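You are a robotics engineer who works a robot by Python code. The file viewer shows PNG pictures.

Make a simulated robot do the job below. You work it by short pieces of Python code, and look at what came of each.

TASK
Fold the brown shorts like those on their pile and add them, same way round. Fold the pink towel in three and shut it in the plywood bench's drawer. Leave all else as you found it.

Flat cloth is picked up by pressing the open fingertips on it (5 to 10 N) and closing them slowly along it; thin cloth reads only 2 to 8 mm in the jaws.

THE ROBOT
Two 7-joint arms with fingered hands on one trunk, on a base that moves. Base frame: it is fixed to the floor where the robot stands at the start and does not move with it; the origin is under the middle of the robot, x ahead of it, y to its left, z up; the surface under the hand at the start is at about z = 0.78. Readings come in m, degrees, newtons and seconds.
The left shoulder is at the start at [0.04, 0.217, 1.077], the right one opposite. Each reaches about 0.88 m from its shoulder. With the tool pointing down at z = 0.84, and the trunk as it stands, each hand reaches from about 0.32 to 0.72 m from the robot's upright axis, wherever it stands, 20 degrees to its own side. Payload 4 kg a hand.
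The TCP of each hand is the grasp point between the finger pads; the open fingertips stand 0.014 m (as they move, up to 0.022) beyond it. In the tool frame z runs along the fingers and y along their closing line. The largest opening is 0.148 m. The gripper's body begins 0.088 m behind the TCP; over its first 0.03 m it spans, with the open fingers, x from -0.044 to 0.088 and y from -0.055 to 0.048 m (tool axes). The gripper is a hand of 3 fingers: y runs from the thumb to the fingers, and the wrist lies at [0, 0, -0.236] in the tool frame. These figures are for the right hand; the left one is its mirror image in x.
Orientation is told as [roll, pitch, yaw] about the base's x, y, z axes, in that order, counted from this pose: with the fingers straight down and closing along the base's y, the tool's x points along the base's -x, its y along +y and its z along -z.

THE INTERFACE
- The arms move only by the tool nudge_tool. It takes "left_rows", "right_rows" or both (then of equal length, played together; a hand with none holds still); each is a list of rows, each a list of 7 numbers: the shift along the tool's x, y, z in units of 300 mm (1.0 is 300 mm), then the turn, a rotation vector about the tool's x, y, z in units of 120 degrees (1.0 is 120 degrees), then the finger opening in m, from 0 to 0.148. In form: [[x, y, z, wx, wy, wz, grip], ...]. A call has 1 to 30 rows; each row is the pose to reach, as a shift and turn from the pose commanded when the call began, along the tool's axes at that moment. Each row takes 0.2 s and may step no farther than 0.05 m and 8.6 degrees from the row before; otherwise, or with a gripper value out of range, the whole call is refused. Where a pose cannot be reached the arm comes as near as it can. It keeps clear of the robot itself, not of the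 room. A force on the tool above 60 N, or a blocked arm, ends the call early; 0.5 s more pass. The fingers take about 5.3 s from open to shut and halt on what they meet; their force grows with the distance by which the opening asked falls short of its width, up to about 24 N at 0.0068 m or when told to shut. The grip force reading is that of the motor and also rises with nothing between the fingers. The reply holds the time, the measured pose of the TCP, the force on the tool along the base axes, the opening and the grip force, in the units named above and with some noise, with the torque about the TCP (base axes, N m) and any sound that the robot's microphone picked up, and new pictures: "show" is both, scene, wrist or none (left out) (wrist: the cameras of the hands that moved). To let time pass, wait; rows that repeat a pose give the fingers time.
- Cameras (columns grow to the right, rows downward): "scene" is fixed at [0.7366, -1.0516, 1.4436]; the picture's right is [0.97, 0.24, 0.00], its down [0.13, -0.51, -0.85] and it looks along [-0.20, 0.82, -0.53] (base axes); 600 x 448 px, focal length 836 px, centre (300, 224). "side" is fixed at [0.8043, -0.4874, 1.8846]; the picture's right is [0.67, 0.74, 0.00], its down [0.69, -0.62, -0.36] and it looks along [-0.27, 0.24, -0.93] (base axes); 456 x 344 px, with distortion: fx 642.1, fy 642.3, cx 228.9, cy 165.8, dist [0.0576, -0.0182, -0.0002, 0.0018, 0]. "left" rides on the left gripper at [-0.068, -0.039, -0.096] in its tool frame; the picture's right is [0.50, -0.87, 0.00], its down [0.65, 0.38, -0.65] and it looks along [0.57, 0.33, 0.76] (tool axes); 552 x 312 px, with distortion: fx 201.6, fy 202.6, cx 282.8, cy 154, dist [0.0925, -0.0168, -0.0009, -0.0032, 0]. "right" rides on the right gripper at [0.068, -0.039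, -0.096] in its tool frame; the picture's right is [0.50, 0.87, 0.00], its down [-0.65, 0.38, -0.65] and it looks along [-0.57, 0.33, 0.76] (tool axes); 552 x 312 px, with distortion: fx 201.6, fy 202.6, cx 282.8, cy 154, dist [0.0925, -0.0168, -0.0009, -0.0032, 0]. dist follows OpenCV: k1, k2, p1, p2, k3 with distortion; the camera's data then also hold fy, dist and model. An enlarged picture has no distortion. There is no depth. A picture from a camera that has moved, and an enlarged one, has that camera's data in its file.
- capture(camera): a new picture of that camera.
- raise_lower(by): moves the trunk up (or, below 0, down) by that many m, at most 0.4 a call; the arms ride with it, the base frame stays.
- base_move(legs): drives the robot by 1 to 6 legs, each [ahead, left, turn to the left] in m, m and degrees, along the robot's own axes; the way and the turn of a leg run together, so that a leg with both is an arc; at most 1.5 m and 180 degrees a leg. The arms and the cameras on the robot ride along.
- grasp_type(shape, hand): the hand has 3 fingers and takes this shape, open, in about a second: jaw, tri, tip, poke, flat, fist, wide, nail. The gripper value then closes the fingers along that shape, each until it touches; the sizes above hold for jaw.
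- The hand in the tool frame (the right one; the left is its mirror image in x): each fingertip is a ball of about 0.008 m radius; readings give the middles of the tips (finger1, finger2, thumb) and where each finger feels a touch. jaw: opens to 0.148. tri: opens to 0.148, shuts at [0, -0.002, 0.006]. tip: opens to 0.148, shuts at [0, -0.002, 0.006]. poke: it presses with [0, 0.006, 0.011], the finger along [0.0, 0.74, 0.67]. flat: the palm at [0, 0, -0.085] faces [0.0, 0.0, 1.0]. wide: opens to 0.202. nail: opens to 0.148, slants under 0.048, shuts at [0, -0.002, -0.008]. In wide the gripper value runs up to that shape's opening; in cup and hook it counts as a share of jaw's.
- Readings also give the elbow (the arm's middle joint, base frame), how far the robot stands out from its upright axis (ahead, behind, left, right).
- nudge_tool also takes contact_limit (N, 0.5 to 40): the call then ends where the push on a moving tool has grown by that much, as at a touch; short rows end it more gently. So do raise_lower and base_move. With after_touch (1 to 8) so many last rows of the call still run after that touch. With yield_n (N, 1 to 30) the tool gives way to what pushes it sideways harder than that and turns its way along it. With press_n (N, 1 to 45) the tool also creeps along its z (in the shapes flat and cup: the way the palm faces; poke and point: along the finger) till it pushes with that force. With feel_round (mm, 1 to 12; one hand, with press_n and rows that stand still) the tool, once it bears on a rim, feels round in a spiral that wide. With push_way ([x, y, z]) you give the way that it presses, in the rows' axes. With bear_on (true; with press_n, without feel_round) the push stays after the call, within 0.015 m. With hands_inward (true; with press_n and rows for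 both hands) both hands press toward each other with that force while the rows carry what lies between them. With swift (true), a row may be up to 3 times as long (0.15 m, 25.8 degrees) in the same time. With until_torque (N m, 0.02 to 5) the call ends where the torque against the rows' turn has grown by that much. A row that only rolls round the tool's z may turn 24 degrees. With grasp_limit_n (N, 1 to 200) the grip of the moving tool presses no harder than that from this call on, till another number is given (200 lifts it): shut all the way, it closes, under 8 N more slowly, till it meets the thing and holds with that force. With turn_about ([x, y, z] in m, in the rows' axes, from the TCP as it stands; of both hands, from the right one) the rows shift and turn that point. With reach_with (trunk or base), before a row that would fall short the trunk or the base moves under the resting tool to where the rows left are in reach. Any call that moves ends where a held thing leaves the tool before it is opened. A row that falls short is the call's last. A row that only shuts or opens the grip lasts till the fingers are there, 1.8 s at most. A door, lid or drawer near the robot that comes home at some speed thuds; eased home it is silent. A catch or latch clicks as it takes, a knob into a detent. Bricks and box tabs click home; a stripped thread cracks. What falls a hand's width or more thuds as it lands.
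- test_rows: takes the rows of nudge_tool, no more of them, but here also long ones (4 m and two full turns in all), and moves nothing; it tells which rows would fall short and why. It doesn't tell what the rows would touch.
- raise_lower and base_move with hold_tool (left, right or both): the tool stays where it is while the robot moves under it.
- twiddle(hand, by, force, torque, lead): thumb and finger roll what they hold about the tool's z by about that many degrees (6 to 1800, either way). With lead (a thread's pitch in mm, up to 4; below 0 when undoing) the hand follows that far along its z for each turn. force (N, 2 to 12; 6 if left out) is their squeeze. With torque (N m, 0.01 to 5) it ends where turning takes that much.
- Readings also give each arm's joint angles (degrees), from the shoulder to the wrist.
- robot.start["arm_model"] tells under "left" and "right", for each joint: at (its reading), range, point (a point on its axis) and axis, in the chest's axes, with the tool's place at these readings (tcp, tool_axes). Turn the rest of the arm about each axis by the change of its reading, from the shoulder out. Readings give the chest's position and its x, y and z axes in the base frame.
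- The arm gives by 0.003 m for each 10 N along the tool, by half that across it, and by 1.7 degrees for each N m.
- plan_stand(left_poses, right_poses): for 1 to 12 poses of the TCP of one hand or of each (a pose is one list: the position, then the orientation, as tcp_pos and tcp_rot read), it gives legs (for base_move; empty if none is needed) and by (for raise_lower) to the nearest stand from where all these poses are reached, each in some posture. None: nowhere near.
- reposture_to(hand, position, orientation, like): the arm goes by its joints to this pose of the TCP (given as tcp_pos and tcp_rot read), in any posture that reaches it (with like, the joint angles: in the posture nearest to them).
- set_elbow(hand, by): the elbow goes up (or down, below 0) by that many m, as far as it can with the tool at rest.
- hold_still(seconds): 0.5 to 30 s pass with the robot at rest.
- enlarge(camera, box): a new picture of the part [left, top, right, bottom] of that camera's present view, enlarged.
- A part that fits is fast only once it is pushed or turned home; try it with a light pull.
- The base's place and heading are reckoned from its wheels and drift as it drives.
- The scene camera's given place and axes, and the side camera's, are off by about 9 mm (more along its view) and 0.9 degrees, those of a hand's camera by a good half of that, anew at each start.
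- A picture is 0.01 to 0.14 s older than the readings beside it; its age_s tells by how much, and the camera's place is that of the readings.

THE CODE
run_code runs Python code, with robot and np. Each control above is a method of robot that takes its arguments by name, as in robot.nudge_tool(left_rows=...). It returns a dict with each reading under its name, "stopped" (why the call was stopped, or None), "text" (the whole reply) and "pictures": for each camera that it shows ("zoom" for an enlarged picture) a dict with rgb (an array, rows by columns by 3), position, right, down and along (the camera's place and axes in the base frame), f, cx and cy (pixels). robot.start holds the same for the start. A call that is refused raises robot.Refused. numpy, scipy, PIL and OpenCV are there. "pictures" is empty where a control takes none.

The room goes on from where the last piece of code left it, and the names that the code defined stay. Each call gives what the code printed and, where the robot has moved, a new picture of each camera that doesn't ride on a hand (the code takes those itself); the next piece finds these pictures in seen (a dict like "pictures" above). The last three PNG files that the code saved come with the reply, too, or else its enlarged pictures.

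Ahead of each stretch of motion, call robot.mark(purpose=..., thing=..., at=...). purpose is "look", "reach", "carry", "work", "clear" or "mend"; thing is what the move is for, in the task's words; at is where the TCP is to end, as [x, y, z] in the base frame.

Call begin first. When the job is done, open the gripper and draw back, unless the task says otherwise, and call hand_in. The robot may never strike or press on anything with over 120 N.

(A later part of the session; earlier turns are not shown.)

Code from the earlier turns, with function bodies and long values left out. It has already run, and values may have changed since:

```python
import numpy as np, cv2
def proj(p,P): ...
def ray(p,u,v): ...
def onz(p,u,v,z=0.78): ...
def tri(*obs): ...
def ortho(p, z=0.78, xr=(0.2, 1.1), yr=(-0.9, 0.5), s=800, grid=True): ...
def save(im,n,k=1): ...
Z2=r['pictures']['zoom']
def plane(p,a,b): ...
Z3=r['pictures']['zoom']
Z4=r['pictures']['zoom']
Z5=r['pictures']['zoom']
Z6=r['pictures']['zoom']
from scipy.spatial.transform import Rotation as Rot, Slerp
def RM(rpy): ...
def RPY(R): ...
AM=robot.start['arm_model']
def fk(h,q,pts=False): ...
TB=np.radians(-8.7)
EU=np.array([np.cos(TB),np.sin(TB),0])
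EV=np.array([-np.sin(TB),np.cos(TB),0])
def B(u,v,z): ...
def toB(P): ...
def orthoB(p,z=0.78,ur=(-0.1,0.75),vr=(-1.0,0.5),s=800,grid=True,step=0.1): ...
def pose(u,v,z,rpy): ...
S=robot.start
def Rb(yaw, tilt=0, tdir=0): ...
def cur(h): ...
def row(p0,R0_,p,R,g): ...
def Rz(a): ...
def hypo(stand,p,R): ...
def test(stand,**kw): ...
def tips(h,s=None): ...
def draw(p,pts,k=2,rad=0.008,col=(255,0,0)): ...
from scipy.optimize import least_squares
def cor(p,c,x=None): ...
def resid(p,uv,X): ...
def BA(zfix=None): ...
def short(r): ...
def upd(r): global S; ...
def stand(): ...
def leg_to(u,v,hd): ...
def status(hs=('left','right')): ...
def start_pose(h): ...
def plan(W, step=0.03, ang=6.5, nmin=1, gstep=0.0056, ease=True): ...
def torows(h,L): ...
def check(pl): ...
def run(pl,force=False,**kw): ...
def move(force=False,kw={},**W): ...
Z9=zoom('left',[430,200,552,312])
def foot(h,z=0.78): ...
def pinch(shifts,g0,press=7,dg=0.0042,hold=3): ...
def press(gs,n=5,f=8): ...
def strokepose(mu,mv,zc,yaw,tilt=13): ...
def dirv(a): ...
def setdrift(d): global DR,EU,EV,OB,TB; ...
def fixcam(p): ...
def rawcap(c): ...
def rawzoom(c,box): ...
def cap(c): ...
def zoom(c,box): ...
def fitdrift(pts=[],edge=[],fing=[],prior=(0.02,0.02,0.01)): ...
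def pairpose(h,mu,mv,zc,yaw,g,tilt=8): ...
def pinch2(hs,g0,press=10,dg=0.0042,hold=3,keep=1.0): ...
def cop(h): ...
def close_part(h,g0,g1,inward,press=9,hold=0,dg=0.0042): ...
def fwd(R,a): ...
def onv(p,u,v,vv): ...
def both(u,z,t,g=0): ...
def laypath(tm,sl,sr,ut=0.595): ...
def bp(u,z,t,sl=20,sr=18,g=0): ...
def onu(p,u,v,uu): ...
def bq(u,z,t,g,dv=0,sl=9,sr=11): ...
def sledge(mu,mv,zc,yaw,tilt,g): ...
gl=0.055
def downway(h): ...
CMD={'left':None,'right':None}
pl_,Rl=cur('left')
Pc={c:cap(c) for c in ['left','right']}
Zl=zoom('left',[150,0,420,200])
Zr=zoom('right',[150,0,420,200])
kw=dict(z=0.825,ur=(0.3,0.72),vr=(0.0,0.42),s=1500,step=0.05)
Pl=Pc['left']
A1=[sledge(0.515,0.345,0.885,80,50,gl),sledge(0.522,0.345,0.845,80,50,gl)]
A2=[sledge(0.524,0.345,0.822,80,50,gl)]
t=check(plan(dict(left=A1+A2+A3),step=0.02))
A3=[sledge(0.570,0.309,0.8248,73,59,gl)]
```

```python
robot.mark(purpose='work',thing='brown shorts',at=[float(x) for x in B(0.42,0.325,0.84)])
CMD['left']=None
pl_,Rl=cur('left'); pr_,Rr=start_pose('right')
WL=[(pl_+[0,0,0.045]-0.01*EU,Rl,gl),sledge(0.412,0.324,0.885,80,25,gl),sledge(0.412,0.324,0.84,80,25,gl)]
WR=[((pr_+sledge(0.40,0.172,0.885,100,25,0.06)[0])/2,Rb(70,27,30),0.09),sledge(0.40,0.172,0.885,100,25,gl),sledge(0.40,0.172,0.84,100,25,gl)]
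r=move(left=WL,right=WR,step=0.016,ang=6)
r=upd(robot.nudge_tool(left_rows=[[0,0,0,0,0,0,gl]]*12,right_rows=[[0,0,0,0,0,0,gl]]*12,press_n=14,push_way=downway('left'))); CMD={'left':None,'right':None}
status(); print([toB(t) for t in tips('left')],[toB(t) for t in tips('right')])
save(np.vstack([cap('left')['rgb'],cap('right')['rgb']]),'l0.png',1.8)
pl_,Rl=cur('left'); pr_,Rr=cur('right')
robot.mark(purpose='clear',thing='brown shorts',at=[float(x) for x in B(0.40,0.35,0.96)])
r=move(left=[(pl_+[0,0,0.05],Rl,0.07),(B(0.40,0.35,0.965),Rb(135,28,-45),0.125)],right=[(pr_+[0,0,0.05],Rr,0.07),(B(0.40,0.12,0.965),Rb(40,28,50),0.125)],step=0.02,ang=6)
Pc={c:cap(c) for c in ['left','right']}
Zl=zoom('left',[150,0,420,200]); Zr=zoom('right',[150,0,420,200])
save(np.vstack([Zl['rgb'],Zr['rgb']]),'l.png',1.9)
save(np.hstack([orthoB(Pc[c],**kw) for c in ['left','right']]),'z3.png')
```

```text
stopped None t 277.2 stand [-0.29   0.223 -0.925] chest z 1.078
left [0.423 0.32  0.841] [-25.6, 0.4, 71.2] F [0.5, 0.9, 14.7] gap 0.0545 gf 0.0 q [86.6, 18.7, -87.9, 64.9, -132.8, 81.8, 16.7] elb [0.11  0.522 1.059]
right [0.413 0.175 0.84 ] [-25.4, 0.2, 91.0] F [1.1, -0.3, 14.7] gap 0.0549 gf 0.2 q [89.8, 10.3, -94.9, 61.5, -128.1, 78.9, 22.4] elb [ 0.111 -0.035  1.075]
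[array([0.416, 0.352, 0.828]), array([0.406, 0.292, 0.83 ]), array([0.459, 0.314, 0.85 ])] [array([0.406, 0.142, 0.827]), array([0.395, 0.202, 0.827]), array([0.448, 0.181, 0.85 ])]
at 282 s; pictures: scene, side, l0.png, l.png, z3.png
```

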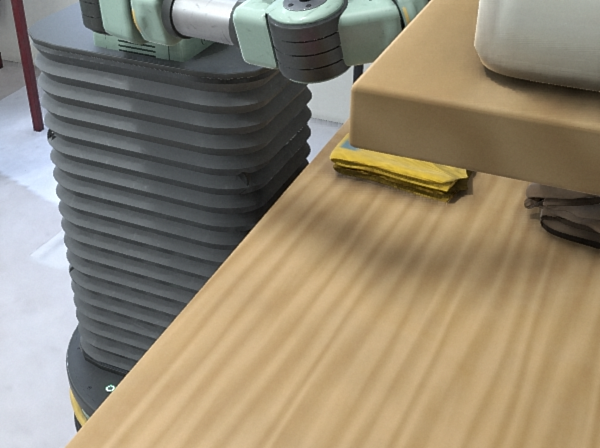

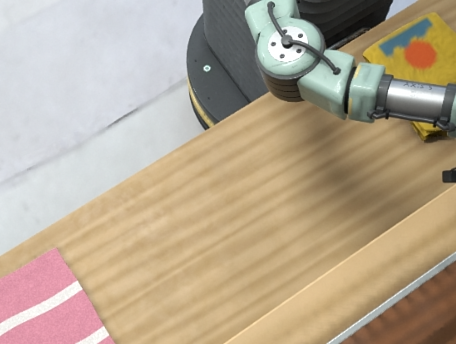

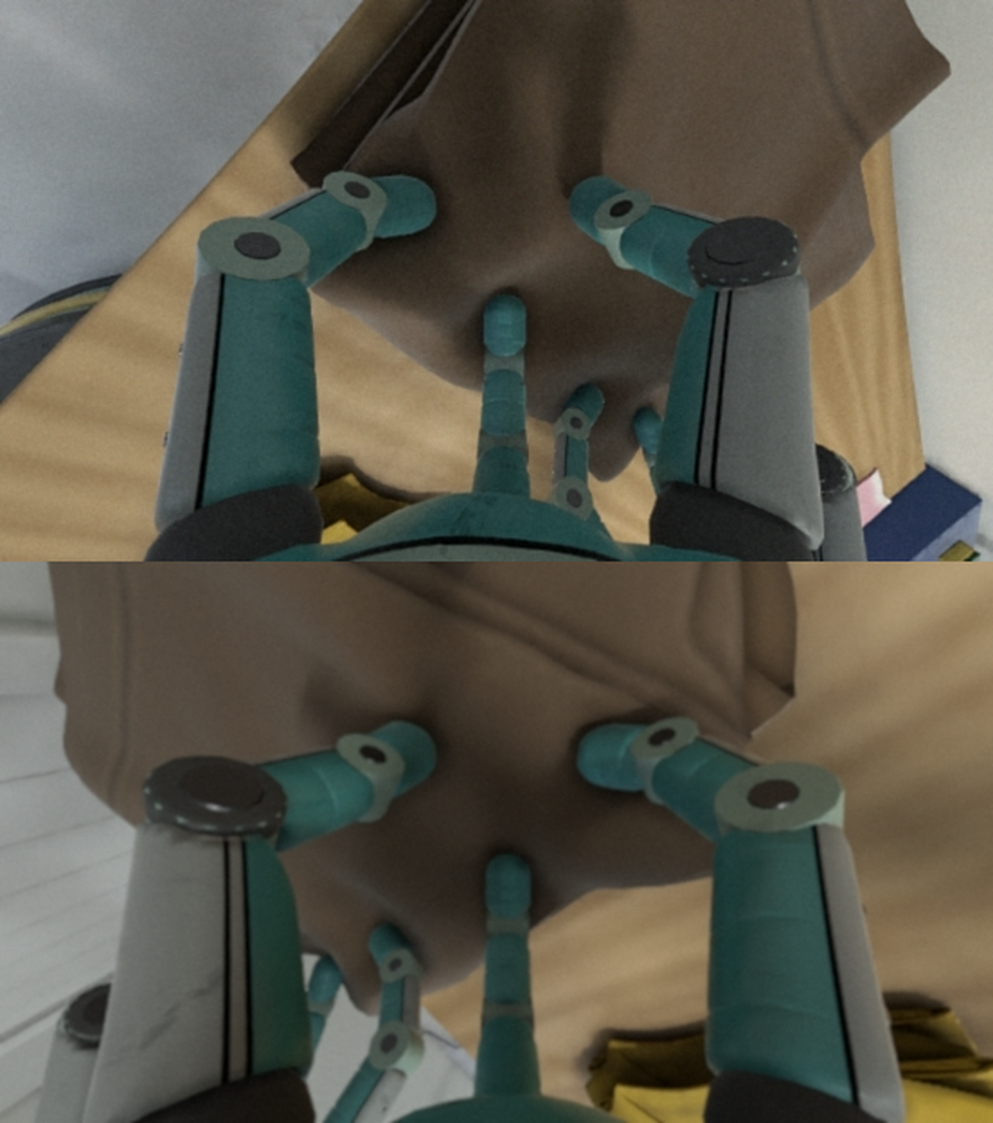

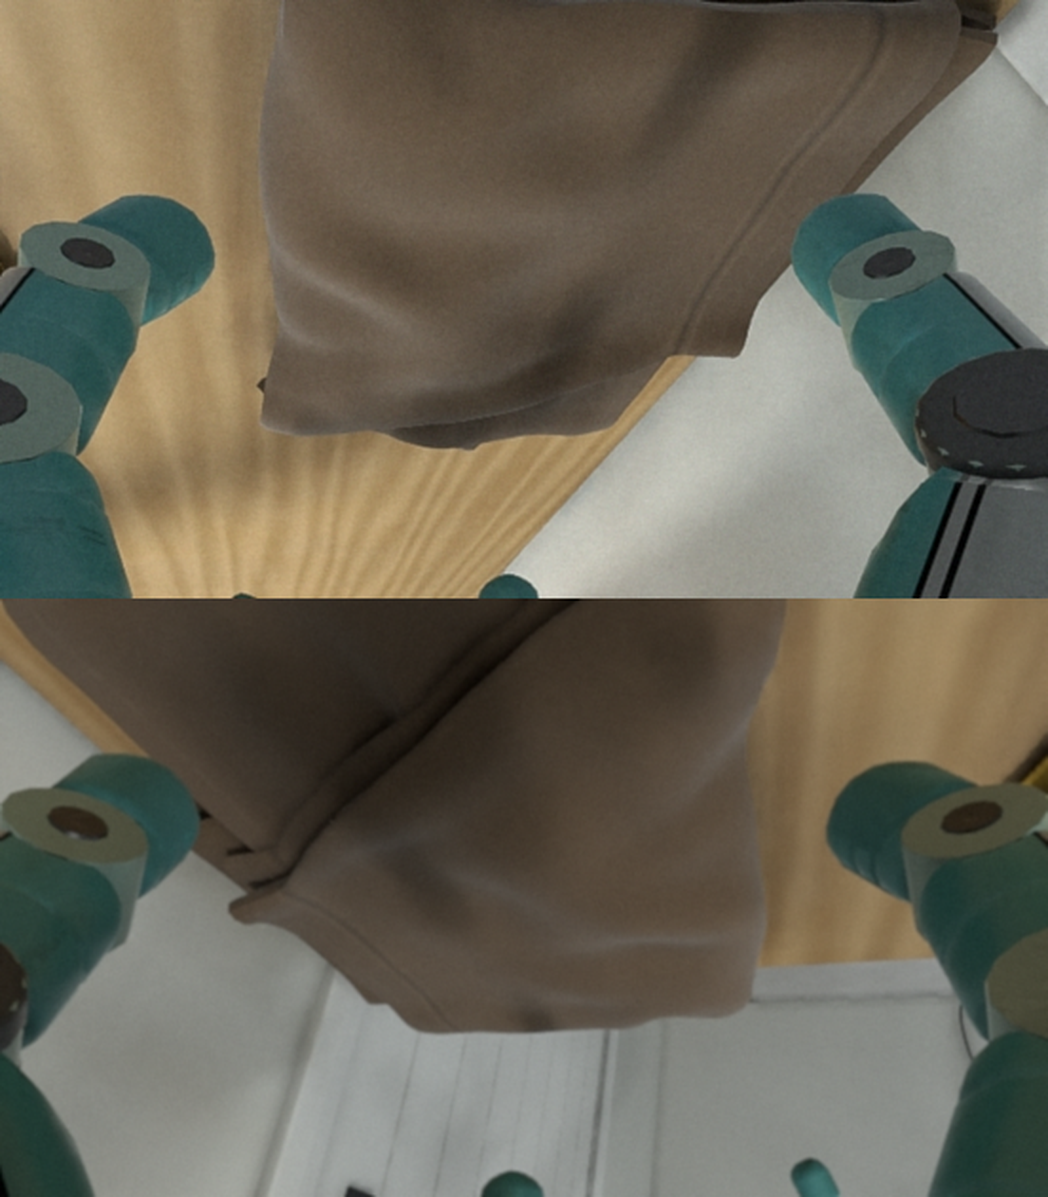

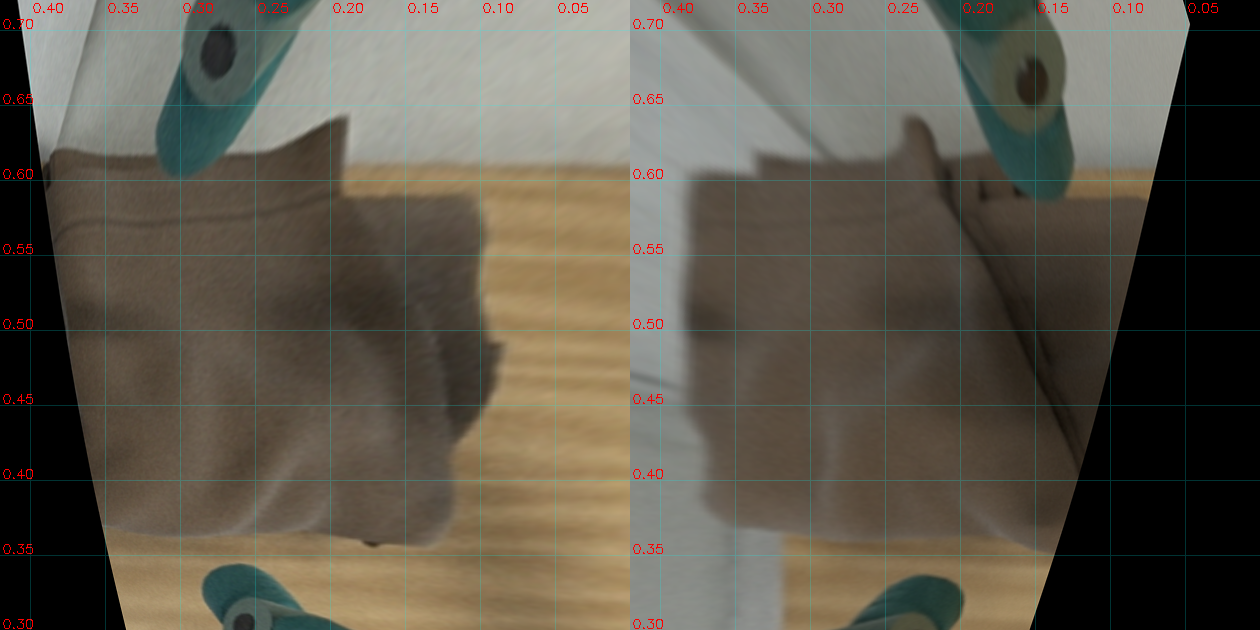

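```python
import inspect, time
status(['left','right'])
print(stand())
```

```text
stopped None t 281.6 stand [-0.29   0.223 -0.925] chest z 1.0779
left [0.402 0.35  0.958] [0.1, 27.4, 126.3] F [0.3, 0.2, 2.0] gap 0.1248 gf 0.1 q [90.9, 27.0, -72.3, 66.6, -122.9, 95.1, 56.1] elb [0.093 0.575 1.093]
right [0.401 0.12  0.956] [5.5, -27.0, 30.1] F [0.9, 0.8, 0.4] gap 0.1233 gf 0.1 q [93.6, 21.7, -77.7, 60.7, -114.9, 91.1, 60.6] elb [ 0.094 -0.107  1.107]
(np.float64(-0.29018870976945443), np.float64(0.22322274394798838), np.float64(-0.9248405979526488))
at 282 s; pictures: none, as the robot has not moved
```

```python
sc=cap('scene'); sd=cap('side')
save(sc['rgb'],'a.png',2); save(sd['rgb'],'b.png',2)
save(orthoB(sc,0.783,(-0.1,0.7),(-0.95,0.45),700),'c.png')
```

```text
at 282 s; pictures: a.png, b.png, c.png
```

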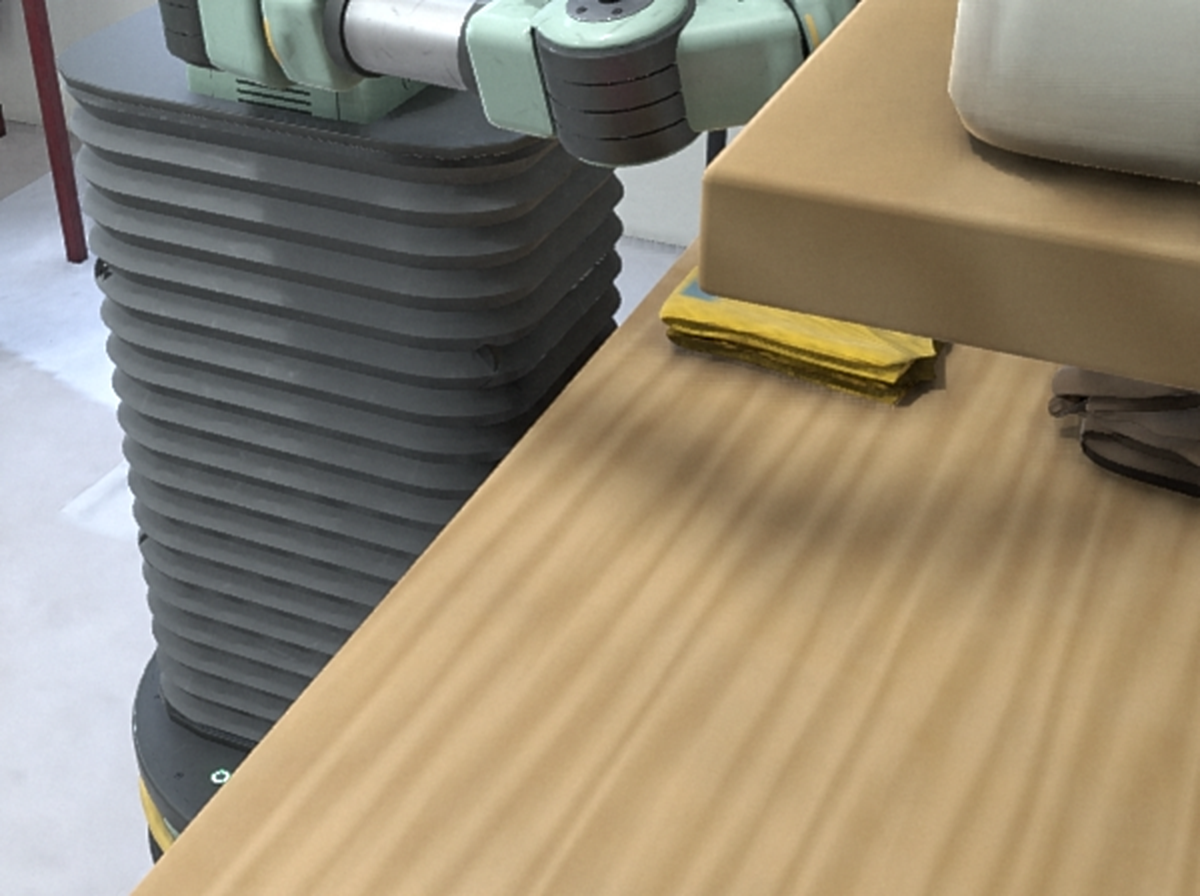

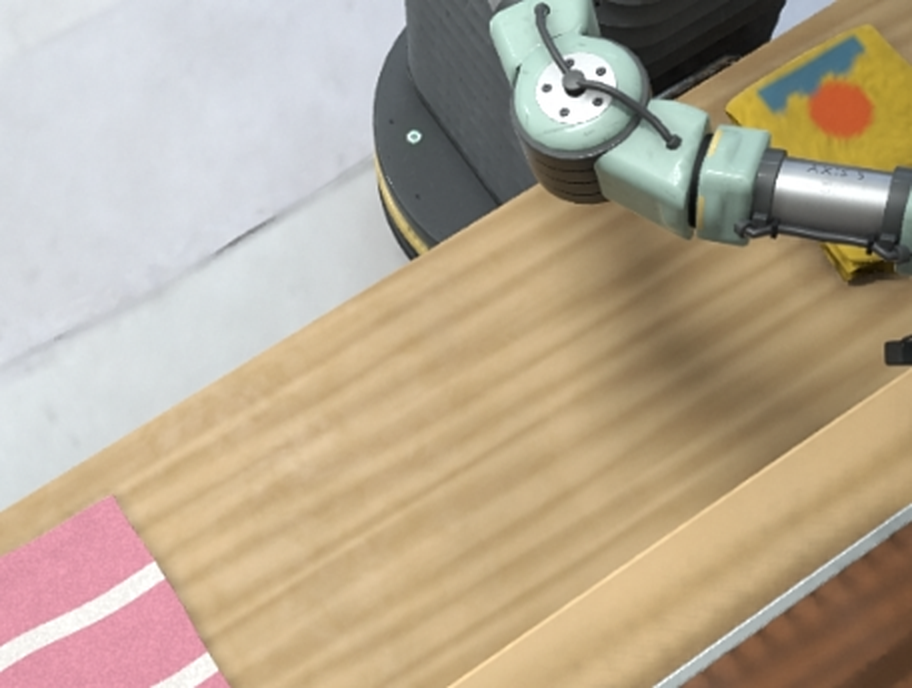

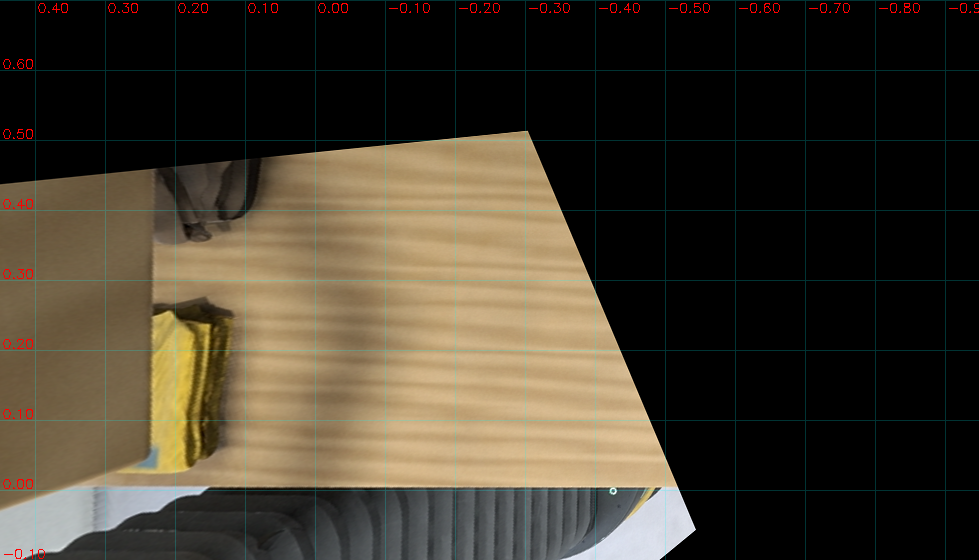

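```python
L=cap('left'); Rr=cap('right')
save(L['rgb'],'a.png',2); save(Rr['rgb'],'b.png',2)
pics=[(k,v) for k,v in globals().items() if isinstance(v,dict) and 'rgb' in v]
for k,v in pics:
    print(k, v['rgb'].shape, toB(v['position']).round(2), np.round([np.dot(v['along'],EU),np.dot(v['along'],EV),v['along'][2]],2))
import os; print(os.getcwd(), os.listdir('.'))
```

```text
Z1 (448, 600, 3) [ 0.44 -0.99  1.44] [-0.33  0.78 -0.53]
Z2 (315, 552, 3) [-0.12 -0.35  1.1 ] [ 0.51  0.41 -0.76]
Z3 (315, 552, 3) [0.13 0.01 1.07] [-0.61  0.24 -0.75]
Z4 (315, 552, 3) [-0.12 -0.35  1.1 ] [ 0.51  0.41 -0.76]
Z5 (315, 552, 3) [-0.12 -0.35  1.1 ] [ 0.51  0.41 -0.76]
Z6 (315, 552, 3) [-0.12 -0.35  1.1 ] [ 0.51  0.41 -0.76]
Z7 (448, 600, 3) [ 0.44 -0.99  1.44] [-0.33  0.78 -0.53]
Za (448, 600, 3) [ 0.44 -0.99  1.44] [-0.33  0.78 -0.53]
Zb (347, 456, 3) [ 0.42 -0.42  1.88] [-0.3   0.2  -0.93]
L (312, 552, 3) [0.36 0.45 1.01] [ 0.37 -0.84 -0.41]
Z8 (315, 552, 3) [ 0.37 -0.16  1.02] [ 0.34  0.8  -0.49]
Z5c (315, 552, 3) [-0.11 -0.34  1.1 ] [ 0.51  0.42 -0.75]
Z2c (315, 552, 3) [-0.11 -0.34  1.1 ] [ 0.51  0.42 -0.75]
Z7c (448, 600, 3) [ 0.44 -0.98  1.44] [-0.32  0.78 -0.54]
Z9 (315, 552, 3) [0.11 0.18 1.03] [-0.35 -0.55 -0.75]
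sc (448, 600, 3) [ 0.46 -0.98  1.44] [-0.32  0.78 -0.54]
Rr (312, 552, 3) [0.35 0.02 1.01] [ 0.39  0.84 -0.38]
sd (344, 456, 3) [ 0.44 -0.42  1.88] [-0.3   0.19 -0.93]
scn (448, 600, 3) [ 0.44 -0.98  1.44] [-0.32  0.78 -0.54]
Zs (347, 456, 3) [ 0.42 -0.42  1.88] [-0.3   0.19 -0.93]
Zc (448, 600, 3) [ 0.44 -0.98  1.44] [-0.32  0.78 -0.54]
Zr (315, 552, 3) [0.35 0.02 1.01] [ 0.39  0.84 -0.38]
Zr2 (315, 552, 3) [ 0.31 -0.57  0.88] [-0.22  0.79 -0.58]
Zl (315, 552, 3) [0.36 0.45 1.01] [ 0.37 -0.84 -0.41]
Pl (312, 552, 3) [0.34 0.48 1.02] [ 0.38 -0.85 -0.37]
/workdir/runs/start0 ['o3.png', 'now.json', '.link', 'left0.png', 'r.png', '.new', 'a.png', '.mark', 'c.png', 's.png', '.shown', 'z3.png', 'z1.png', 'o1.png', 'right0.png', 'l0.png', 'l.png', 'printed.txt', 'o2.png', 'r2.png', 'pics', 'z2.png', 'r0.png', 'b.png']
at 282 s; pictures: a.png, b.png
```

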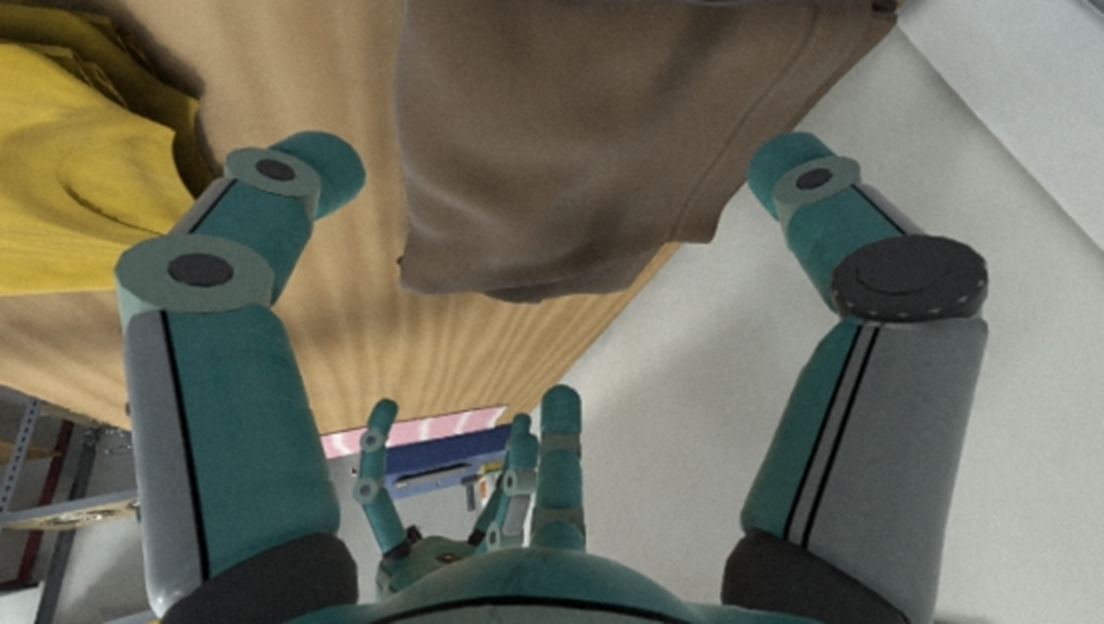

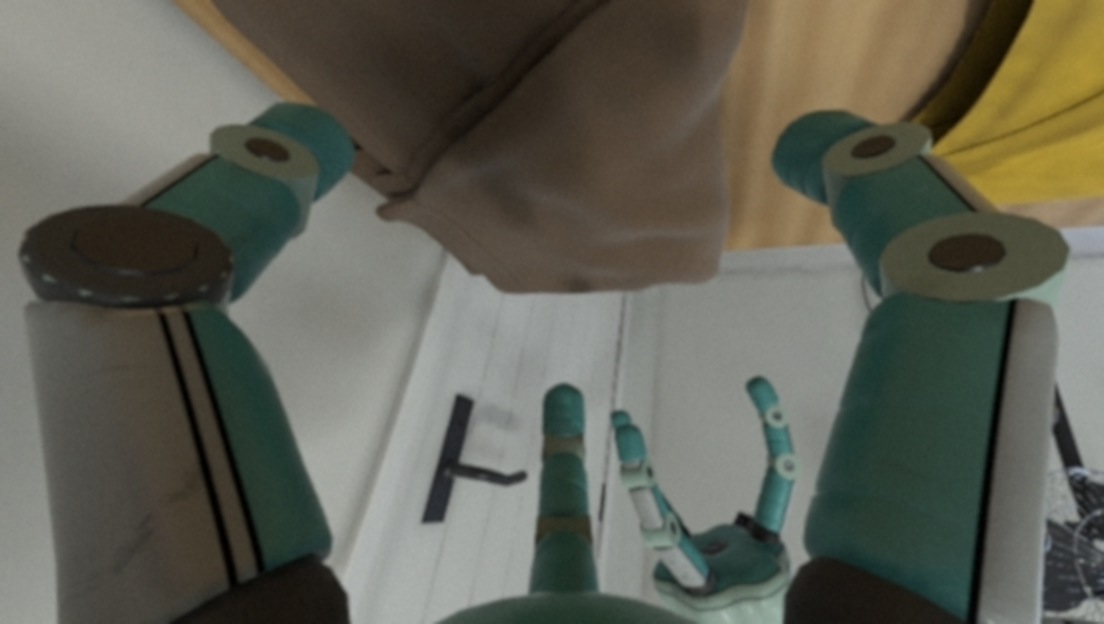

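```python
ims=[Z2['rgb'],Z4['rgb'],Z5['rgb'],Z6['rgb'],Z3['rgb'],Z9['rgb']]
save(np.vstack([np.hstack(ims[0:2]),np.hstack(ims[2:4]),np.hstack(ims[4:6])]),'a.png',1.2)
st=robot.start['pictures']
save(np.hstack([st['left']['rgb'],st['right']['rgb']]),'b.png',1.3)
print(len(os.listdir('pics')), sorted(os.listdir('pics'))[:20])
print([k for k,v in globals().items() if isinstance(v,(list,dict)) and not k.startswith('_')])
```

```text
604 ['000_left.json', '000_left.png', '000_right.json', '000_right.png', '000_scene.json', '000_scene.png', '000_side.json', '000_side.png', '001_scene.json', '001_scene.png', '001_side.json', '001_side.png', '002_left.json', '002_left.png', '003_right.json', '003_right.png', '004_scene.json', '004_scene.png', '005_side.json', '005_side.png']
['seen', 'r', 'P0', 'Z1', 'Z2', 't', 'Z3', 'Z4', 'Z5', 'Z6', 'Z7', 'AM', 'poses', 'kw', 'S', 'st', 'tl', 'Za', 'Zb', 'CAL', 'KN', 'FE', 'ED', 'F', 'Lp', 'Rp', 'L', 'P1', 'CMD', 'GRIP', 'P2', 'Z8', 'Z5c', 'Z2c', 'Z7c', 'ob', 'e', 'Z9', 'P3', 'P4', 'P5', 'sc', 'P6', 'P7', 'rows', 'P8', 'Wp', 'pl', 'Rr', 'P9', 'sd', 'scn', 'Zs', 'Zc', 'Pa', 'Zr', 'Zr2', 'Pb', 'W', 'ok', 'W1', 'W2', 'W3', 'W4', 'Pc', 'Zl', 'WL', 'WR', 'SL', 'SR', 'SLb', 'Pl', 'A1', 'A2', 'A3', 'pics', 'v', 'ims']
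at 282 s; pictures: a.png, b.png
```

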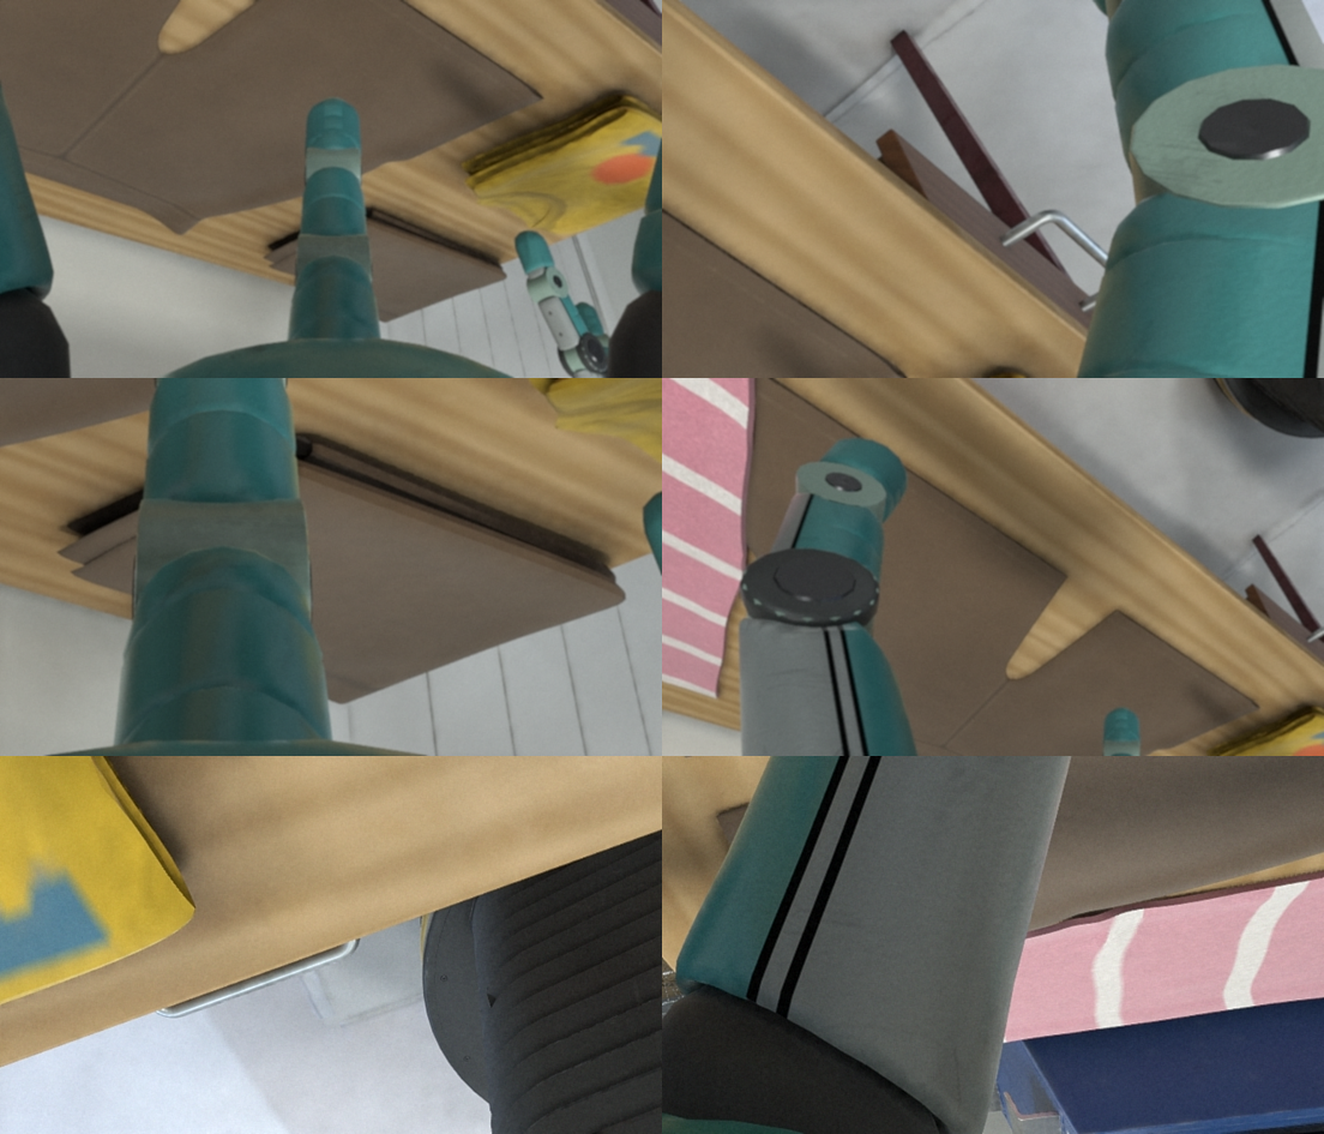

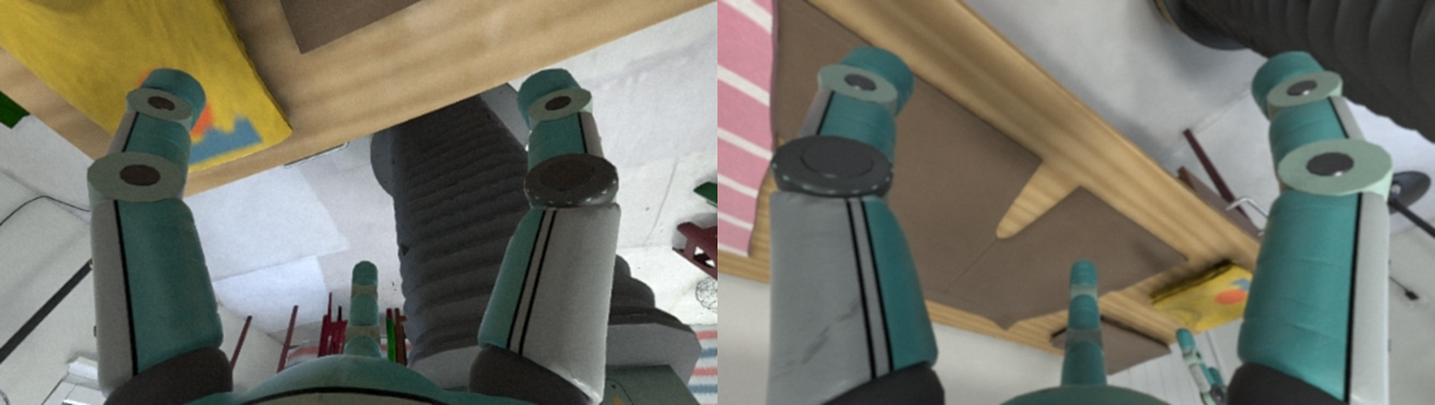

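```python
print(toB(onz(sc,38,130,0)))
a=orthoB(sd,0.0,(-1.6,0.2),(-1.4,1.4),250,step=0.4); b=orthoB(sc,0.0,(-1.6,0.2),(-1.4,1.4),250,step=0.4)
c=orthoB(cor(st['left'],'left'),0.0,(-1.6,0.2),(-1.4,1.4),250,step=0.4); d=orthoB(cor(st['right'],'right'),0.0,(-1.6,0.2),(-1.4,1.4),250,step=0.4)
save(np.vstack([np.hstack([a,b]),np.hstack([c,d])]),'a.png')
for stn in [(-0.66,-0.10,0,0),(-0.66,-0.16,0,0),(-0.72,-0.10,0,0),(-0.62,-0.2,0,0)]:
  for tilt in (55,70):
    R=Rb(90,tilt,0)
    r=test(stn,left=[(B(-0.09,0.165,0.73),R),(B(-0.03,0.165,0.703),R),(B(-0.15,0.165,0.703),R),(B(-0.25,0.165,0.703),R),(B(-0.33,0.165,0.703),R),(B(-0.38,0.165,0.72),R)])
    print(stn,tilt,r['text'][:400])
```

```text
[-1.604  1.336  0.   ]
(-0.66, -0.1, 0, 0) 55 left hand would fall short: row 1, 2, 3, 4, 5, 6 (row 1: joint 5 at its end (1 is at the shoulder); short by 0.082 m and 19.0 degrees; the last pose is in reach with the trunk moved by 0.05 m; with reach_with the robot looks for a place from which the rows are in reach)
left fingertips at the last pose, as now bent (base frame): [[0.513, 0.537, 0.688], [0.493, 0.417, 0.687], [0.561, 0.467, 0.774]]
(-0.66, -0.1, 0, 0) 70 left hand would fall short: row 1, 2, 3, 4, 5, 6 (row 1: joint 5 at its end (1 is at the shoulder); short by 0.125 m and 34.0 degrees; another posture of the arm reaches the last pose; with reach_with the robot looks for a place from which the rows are in reach)
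left fingertips at the last pose, as now bent (base frame): [[0.521, 0.536, 0.685], [0.502, 0.415, 0.685], [0.546, 0.469, 0.784]]
(-0.66, -0.16, 0, 0) 55 left hand would fall short: row 1, 2, 3, 4, 5, 6 (row 1: joint 5 at its end (1 is at the shoulder); short by 0.08 m and 17.0 degrees; the last pose is in reach with the trunk moved by 0.05 m; with reach_with the robot looks for a place from which the rows are in reach)
left fingertips at the last pose, as now bent (base frame): [[0.523, 0.596, 0.688], [0.503, 0.476, 0.687], [0.572, 0.526, 0.774]]
(-0.66, -0.16, 0, 0) 70 left hand would fall short: row 1, 2, 3, 4, 5, 6 (row 1: joint 5 at its end (1 is at the shoulder); short by 0.137 m and 33.0 degrees; another posture of the arm reaches the last pose; with reach_with the robot looks for a place from which the rows are in reach)
left fingertips at the last pose, as now bent (base frame): [[0.531, 0.595, 0.685], [0.512, 0.474, 0.685], [0.556, 0.528, 0.784]]
(-0.72, -0.1, 0, 0) 55 left hand would fall short: row 1, 2, 3, 4, 5, 6 (row 1: joint 5 at its end (1 is at the shoulder); short by 0.063 m and 15.0 degrees; the last pose is in reach with the trunk moved by 0.05 m; with reach_with the robot looks for a place from which the rows are in reach)
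left fingertips at the last pose, as now bent (base frame): [[0.572, 0.527, 0.688], [0.552, 0.407, 0.687], [0.621, 0.457, 0.774]]
(-0.72, -0.1, 0, 0) 70 left hand would fall short: row 1, 2, 3, 4, 5, 6 (row 1: joint 5 at its end (1 is at the shoulder); short by 0.106 m and 31.0 degrees; another posture of the arm reaches the last pose; with reach_with the robot looks for a place from which the rows are in reach)
left fingertips at the last pose, as now bent (base frame): [[0.58, 0.525, 0.685], [0.561, 0.405, 0.685], [0.605, 0.459, 0.784]]
(-0.62, -0.2, 0, 0) 55 left hand would fall short: row 1, 2, 3, 4, 5, 6 (row 1: joint 5 at its end (1 is at the shoulder); short by 0.1 m and 19.0 degrees; the last pose is in reach with the trunk moved by 0.05 m; with reach_with the robot looks for a place from which the rows are in reach)
left fingertips at the last pose, as now bent (base frame): [[0.49, 0.643, 0.688], [0.47, 0.522, 0.687], [0.539, 0.572, 0.774]]
(-0.62, -0.2, 0, 0) 70 left hand would fall short: row 1, 2, 3, 4, 5, 6 (row 1: joint 5 at its end (1 is at the shoulder); short by 0.157 m and 34.0 degrees; another posture of the arm reaches the last pose; with reach_with the robot looks for a place from which the rows are in reach)
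left fingertips at the last pose, as now bent (base frame): [[0.499, 0.641, 0.685], [0.479, 0.521, 0.685], [0.524, 0.575, 0.784]]
at 282 s; pictures: scene, side, a.png
```

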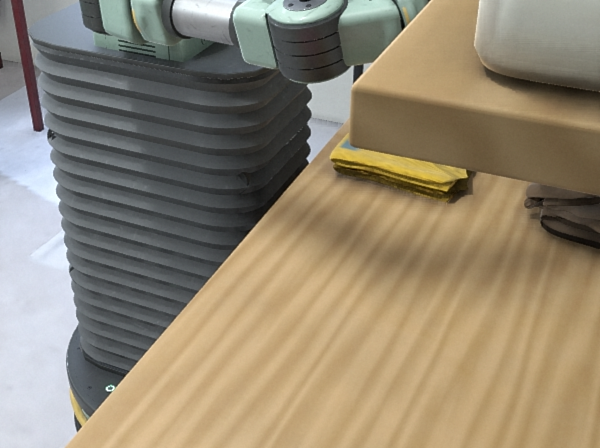

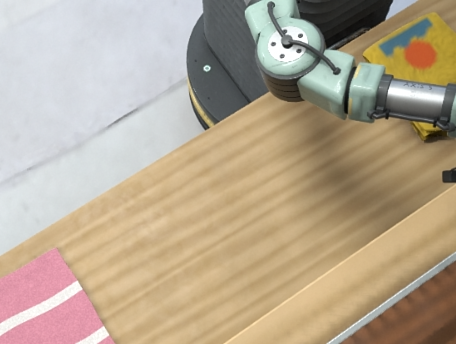

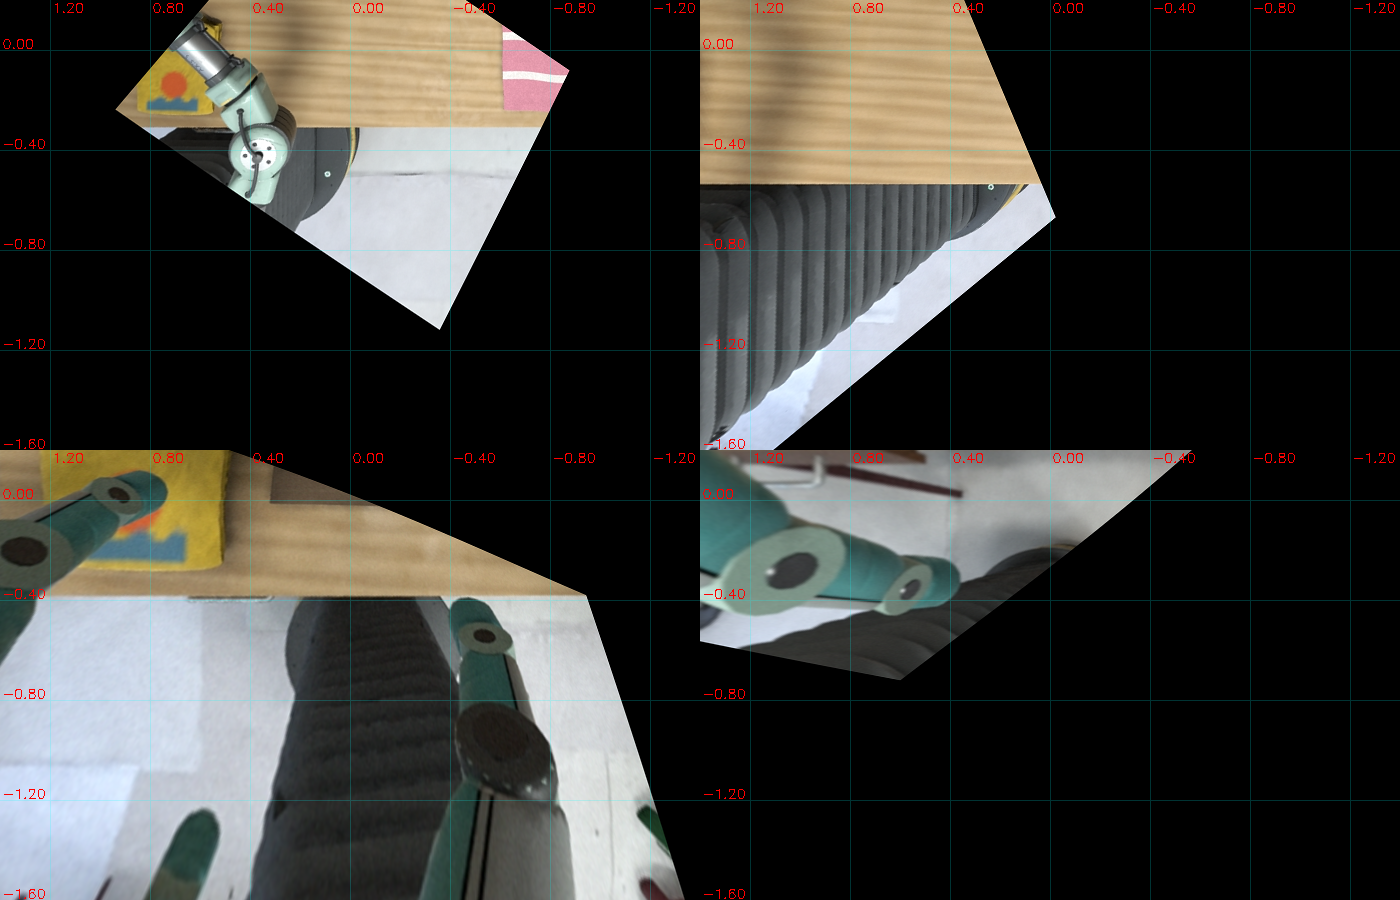

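```python
print(AM)
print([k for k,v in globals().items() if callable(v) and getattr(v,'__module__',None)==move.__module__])
print({k:v for k,v in S.items() if 'chest' in k})
```

```text
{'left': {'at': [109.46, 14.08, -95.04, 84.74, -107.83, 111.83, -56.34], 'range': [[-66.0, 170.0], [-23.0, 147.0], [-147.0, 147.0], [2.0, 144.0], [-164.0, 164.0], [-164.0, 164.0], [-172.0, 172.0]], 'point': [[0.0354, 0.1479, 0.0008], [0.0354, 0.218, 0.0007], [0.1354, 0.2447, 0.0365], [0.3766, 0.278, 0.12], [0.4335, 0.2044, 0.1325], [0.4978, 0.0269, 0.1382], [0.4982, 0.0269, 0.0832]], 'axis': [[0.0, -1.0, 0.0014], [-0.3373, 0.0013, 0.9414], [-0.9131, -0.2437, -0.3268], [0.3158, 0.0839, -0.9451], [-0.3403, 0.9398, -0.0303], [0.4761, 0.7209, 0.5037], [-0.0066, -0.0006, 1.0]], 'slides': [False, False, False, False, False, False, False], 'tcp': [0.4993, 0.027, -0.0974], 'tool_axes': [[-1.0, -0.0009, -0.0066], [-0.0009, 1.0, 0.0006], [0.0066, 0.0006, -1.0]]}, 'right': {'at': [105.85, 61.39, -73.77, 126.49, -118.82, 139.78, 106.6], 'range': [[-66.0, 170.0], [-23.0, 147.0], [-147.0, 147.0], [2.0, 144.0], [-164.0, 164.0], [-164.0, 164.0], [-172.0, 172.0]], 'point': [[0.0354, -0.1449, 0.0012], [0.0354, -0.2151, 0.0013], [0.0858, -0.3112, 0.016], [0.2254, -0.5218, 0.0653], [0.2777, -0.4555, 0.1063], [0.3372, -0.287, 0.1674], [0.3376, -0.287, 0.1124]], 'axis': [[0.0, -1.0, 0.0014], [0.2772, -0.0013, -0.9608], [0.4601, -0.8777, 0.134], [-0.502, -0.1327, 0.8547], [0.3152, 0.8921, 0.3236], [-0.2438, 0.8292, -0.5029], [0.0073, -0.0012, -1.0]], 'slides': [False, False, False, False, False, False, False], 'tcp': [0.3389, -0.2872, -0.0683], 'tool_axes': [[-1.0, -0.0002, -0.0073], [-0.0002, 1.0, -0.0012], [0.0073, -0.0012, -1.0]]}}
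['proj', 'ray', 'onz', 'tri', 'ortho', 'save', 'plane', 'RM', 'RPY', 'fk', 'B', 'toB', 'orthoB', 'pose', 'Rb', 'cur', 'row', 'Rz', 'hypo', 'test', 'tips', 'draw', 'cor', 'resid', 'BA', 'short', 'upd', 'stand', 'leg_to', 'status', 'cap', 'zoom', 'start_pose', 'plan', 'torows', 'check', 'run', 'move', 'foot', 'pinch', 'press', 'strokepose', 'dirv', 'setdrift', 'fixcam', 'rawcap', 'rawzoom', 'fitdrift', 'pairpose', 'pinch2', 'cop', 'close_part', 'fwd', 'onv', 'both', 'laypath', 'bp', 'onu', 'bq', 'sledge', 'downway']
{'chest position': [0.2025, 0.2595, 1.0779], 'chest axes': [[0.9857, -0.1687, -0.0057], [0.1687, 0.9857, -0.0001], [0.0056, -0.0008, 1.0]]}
at 282 s; pictures: none, as the robot has not moved
```

```python
def FK(h,q):
    m=AM[h]; P=np.array(m['point']); A=np.array(m['axis']); A=A/np.linalg.norm(A,axis=1)[:,None]
    R=np.eye(3); t=np.zeros(3); pts=[]
    for i in range(7):
        pts.append(R@P[i]+t)
        Ri=Rot.from_rotvec(A[i]*np.radians(q[i]-m['at'][i])).as_matrix(); ti=P[i]-Ri@P[i]
        t=R@ti+t; R=R@Ri
    return R@np.array(m['tcp'])+t, R@np.array(m['tool_axes']).T, np.array(pts)
def chest(stn=None):
    C=np.array(S['chest axes']).T; c=np.array(S['chest position'])
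    if stn is None: return c,C
    x,y,th=S['robot x, y, heading']; A=Rz(stn[2]+np.degrees(TB)-th)
    return A@(c-np.array([x,y,0]))+B(stn[0],stn[1],stn[3]),A@C
for h in ('left','right'):
    p,R,pts=FK(h,S[h+'_joint angles']); c,C=chest(); print(C@p+c-cur(h)[0], np.degrees(Rot.from_matrix((C@R).T@cur(h)[1]).magnitude()), toB(C@pts[3]+c))
def IK(h,p,R,q0,stn=None,w=0.002):
    c,C=chest(stn); pc=C.T@(p-c); Rc=C.T@R; lo,hi=np.array(AM[h]['range']).T
    q0=np.clip(q0,lo+1.01,hi-1.01)
    def f(q):
        a,Ra,_=FK(h,q); return np.r_[(a-pc)*100,Rot.from_matrix(Rc.T@Ra).as_rotvec()*30,w*(q-q0)]
    s=least_squares(f,q0,bounds=(lo+1,hi-1)); a,Ra,pts=FK(h,s.x)
    return s.x,np.linalg.norm(a-pc),np.degrees(Rot.from_matrix(Rc.T@Ra).magnitude()),np.array([toB(C@x+c) for x in pts])
def follow(h,L,stn=None,q0=None,n=6,pr=True):
    q=np.array(S[h+'_joint angles'] if q0 is None else q0,float); out=[]
    for p,R in L:
        c,C=chest(stn); a,Ra,_=FK(h,q); p0=C@a+c; R0=C@Ra; sl=Slerp([0,1],Rot.from_matrix([R0,R]))
        for k in range(1,n+1): q,e,ea,pts=IK(h,p0+(p-p0)*k/n,sl(k/n).as_matrix(),q,stn)
        if pr: print('  ',toB(p).round(2),'q',q.round(0),'err %.3f %.1f'%(e,ea),'elb',pts[3].round(2))
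        out.append((q,e,ea))
    return out
for stn in [(-0.66,-0.10,0,0),(-0.66,0.1,0,0)]:
  for tilt,az in ((45,0),(60,0),(60,-20),(80,-20)):
    R=Rb(90+az,tilt,az); print(stn,tilt,az)
    follow('left',[(B(-0.03,0.165,0.703),R),(B(-0.18,0.165,0.703),R),(B(-0.33,0.165,0.703),R)],stn)
```

```text
[-0.004  0.002  0.003] 0.2184775365614506 [0.096 0.576 1.092]
[-0.004  0.003  0.004] 0.3415548922598716 [ 0.095 -0.106  1.107]
(-0.66, -0.1, 0, 0) 45 0
   [-0.03  0.16  0.7 ] q [  82.   44. -115.   95. -163.   52.   73.] err 0.009 3.5 elb [-0.34  0.35  1.02]
   [-0.18  0.16  0.7 ] q [  44.   64.  -68.  121. -163.   66.   44.] err 0.034 12.0 elb [-0.48  0.43  0.95]
   [-0.33  0.16  0.7 ] q [ -30.   -8.   31.  142. -163.   80.  -53.] err 0.034 10.3 elb [-0.78  0.08  0.75]
(-0.66, -0.1, 0, 0) 60 0
   [-0.03  0.16  0.7 ] q [  13.    9.    8.   93. -163.   51.  -33.] err 0.027 10.3 elb [-0.51  0.18  0.73]
   [-0.18  0.16  0.7 ] q [  -5.  -17.   32.  121. -163.   66.  -66.] err 0.022 8.0 elb [-0.63  0.02  0.72]
   [-0.33  0.16  0.7 ] q [ -27.  -22.   32.  142. -163.   72.  -64.] err 0.003 0.8 elb [-0.75 -0.    0.76]
(-0.66, -0.1, 0, 0) 60 -20
   [-0.03  0.16  0.7 ] q [  33.   48.  -52.   94. -163.   32.   27.] err 0.000 0.0 elb [-0.46  0.37  0.87]
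   [-0.18  0.16  0.7 ] q [  -8.   36.   -7.  121. -163.   51.   -8.] err 0.000 0.0 elb [-0.63  0.33  0.78]
   [-0.33  0.16  0.7 ] q [ -39.   32.    6.  138. -162.   41.  -11.] err 0.000 0.0 elb [-0.79  0.32  0.82]
(-0.66, -0.1, 0, 0) 80 -20
   [-0.03  0.16  0.7 ] q [  16.   37.  -30.   86. -155.    5.   12.] err 0.000 0.0 elb [-0.51  0.32  0.8 ]
   [-0.18  0.16  0.7 ] q [ -14.   37.  -12.  111. -162.    9.    9.] err 0.000 0.0 elb [-0.66  0.33  0.78]
   [-0.33  0.16  0.7 ] q [ -42.   34.   -1.  124. -163.   -4.    9.] err 0.000 0.0 elb [-0.8   0.32  0.83]
(-0.66, 0.1, 0, 0) 45 0
   [-0.03  0.16  0.7 ] q [  96.    4. -145.   92. -163.   59.  115.] err 0.000 0.0 elb [-0.25  0.33  1.09]
   [-0.18  0.16  0.7 ] q [ 102.   -5. -146.  117. -163.   80.  126.] err 0.020 6.6 elb [-0.26  0.27  1.13]
   [-0.33  0.16  0.7 ] q [ 101.  -22. -146.  136. -163.   99.  143.] err 0.028 9.6 elb [-0.29  0.17  1.12]
(-0.66, 0.1, 0, 0) 60 0
   [-0.03  0.16  0.7 ] q [  95.   -3. -146.   87. -163.   68.  115.] err 0.027 10.0 elb [-0.25  0.28  1.08]
   [-0.18  0.16  0.7 ] q [ 102.  -15. -146.  115. -163.   95.  127.] err 0.049 14.1 elb [-0.27  0.21  1.12]
   [-0.33  0.16  0.7 ] q [ 101.  -22. -143.  133. -163.  109.  138.] err 0.052 18.5 elb [-0.29  0.17  1.11]
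(-0.66, 0.1, 0, 0) 60 -20
   [-0.03  0.16  0.7 ] q [  21.   11.  -21.   89. -163.   49.  -21.] err 0.024 9.4 elb [-0.46  0.38  0.75]
   [-0.18  0.16  0.7 ] q [ -11.  -22.   10.  117. -163.   60.  -72.] err 0.028 9.9 elb [-0.66  0.19  0.74]
   [-0.33  0.16  0.7 ] q [ -38.  -22.    1.  137. -163.   56.  -70.] err 0.016 4.9 elb [-0.81  0.18  0.8 ]
(-0.66, 0.1, 0, 0) 80 -20
   [-0.03  0.16  0.7 ] q [  11.  -17.    9.   89. -149.   38.  -71.] err 0.000 0.0 elb [-0.53  0.21  0.74]
   [-0.18  0.16  0.7 ] q [ -14.  -19.    4.  114. -147.   41.  -72.] err 0.000 0.0 elb [-0.67  0.2   0.74]
   [-0.33  0.16  0.7 ] q [ -40.  -12.   -6.  127. -129.   28.  -81.] err 0.000 0.0 elb [-0.82  0.24  0.79]
at 282 s; pictures: none, as the robot has not moved
```

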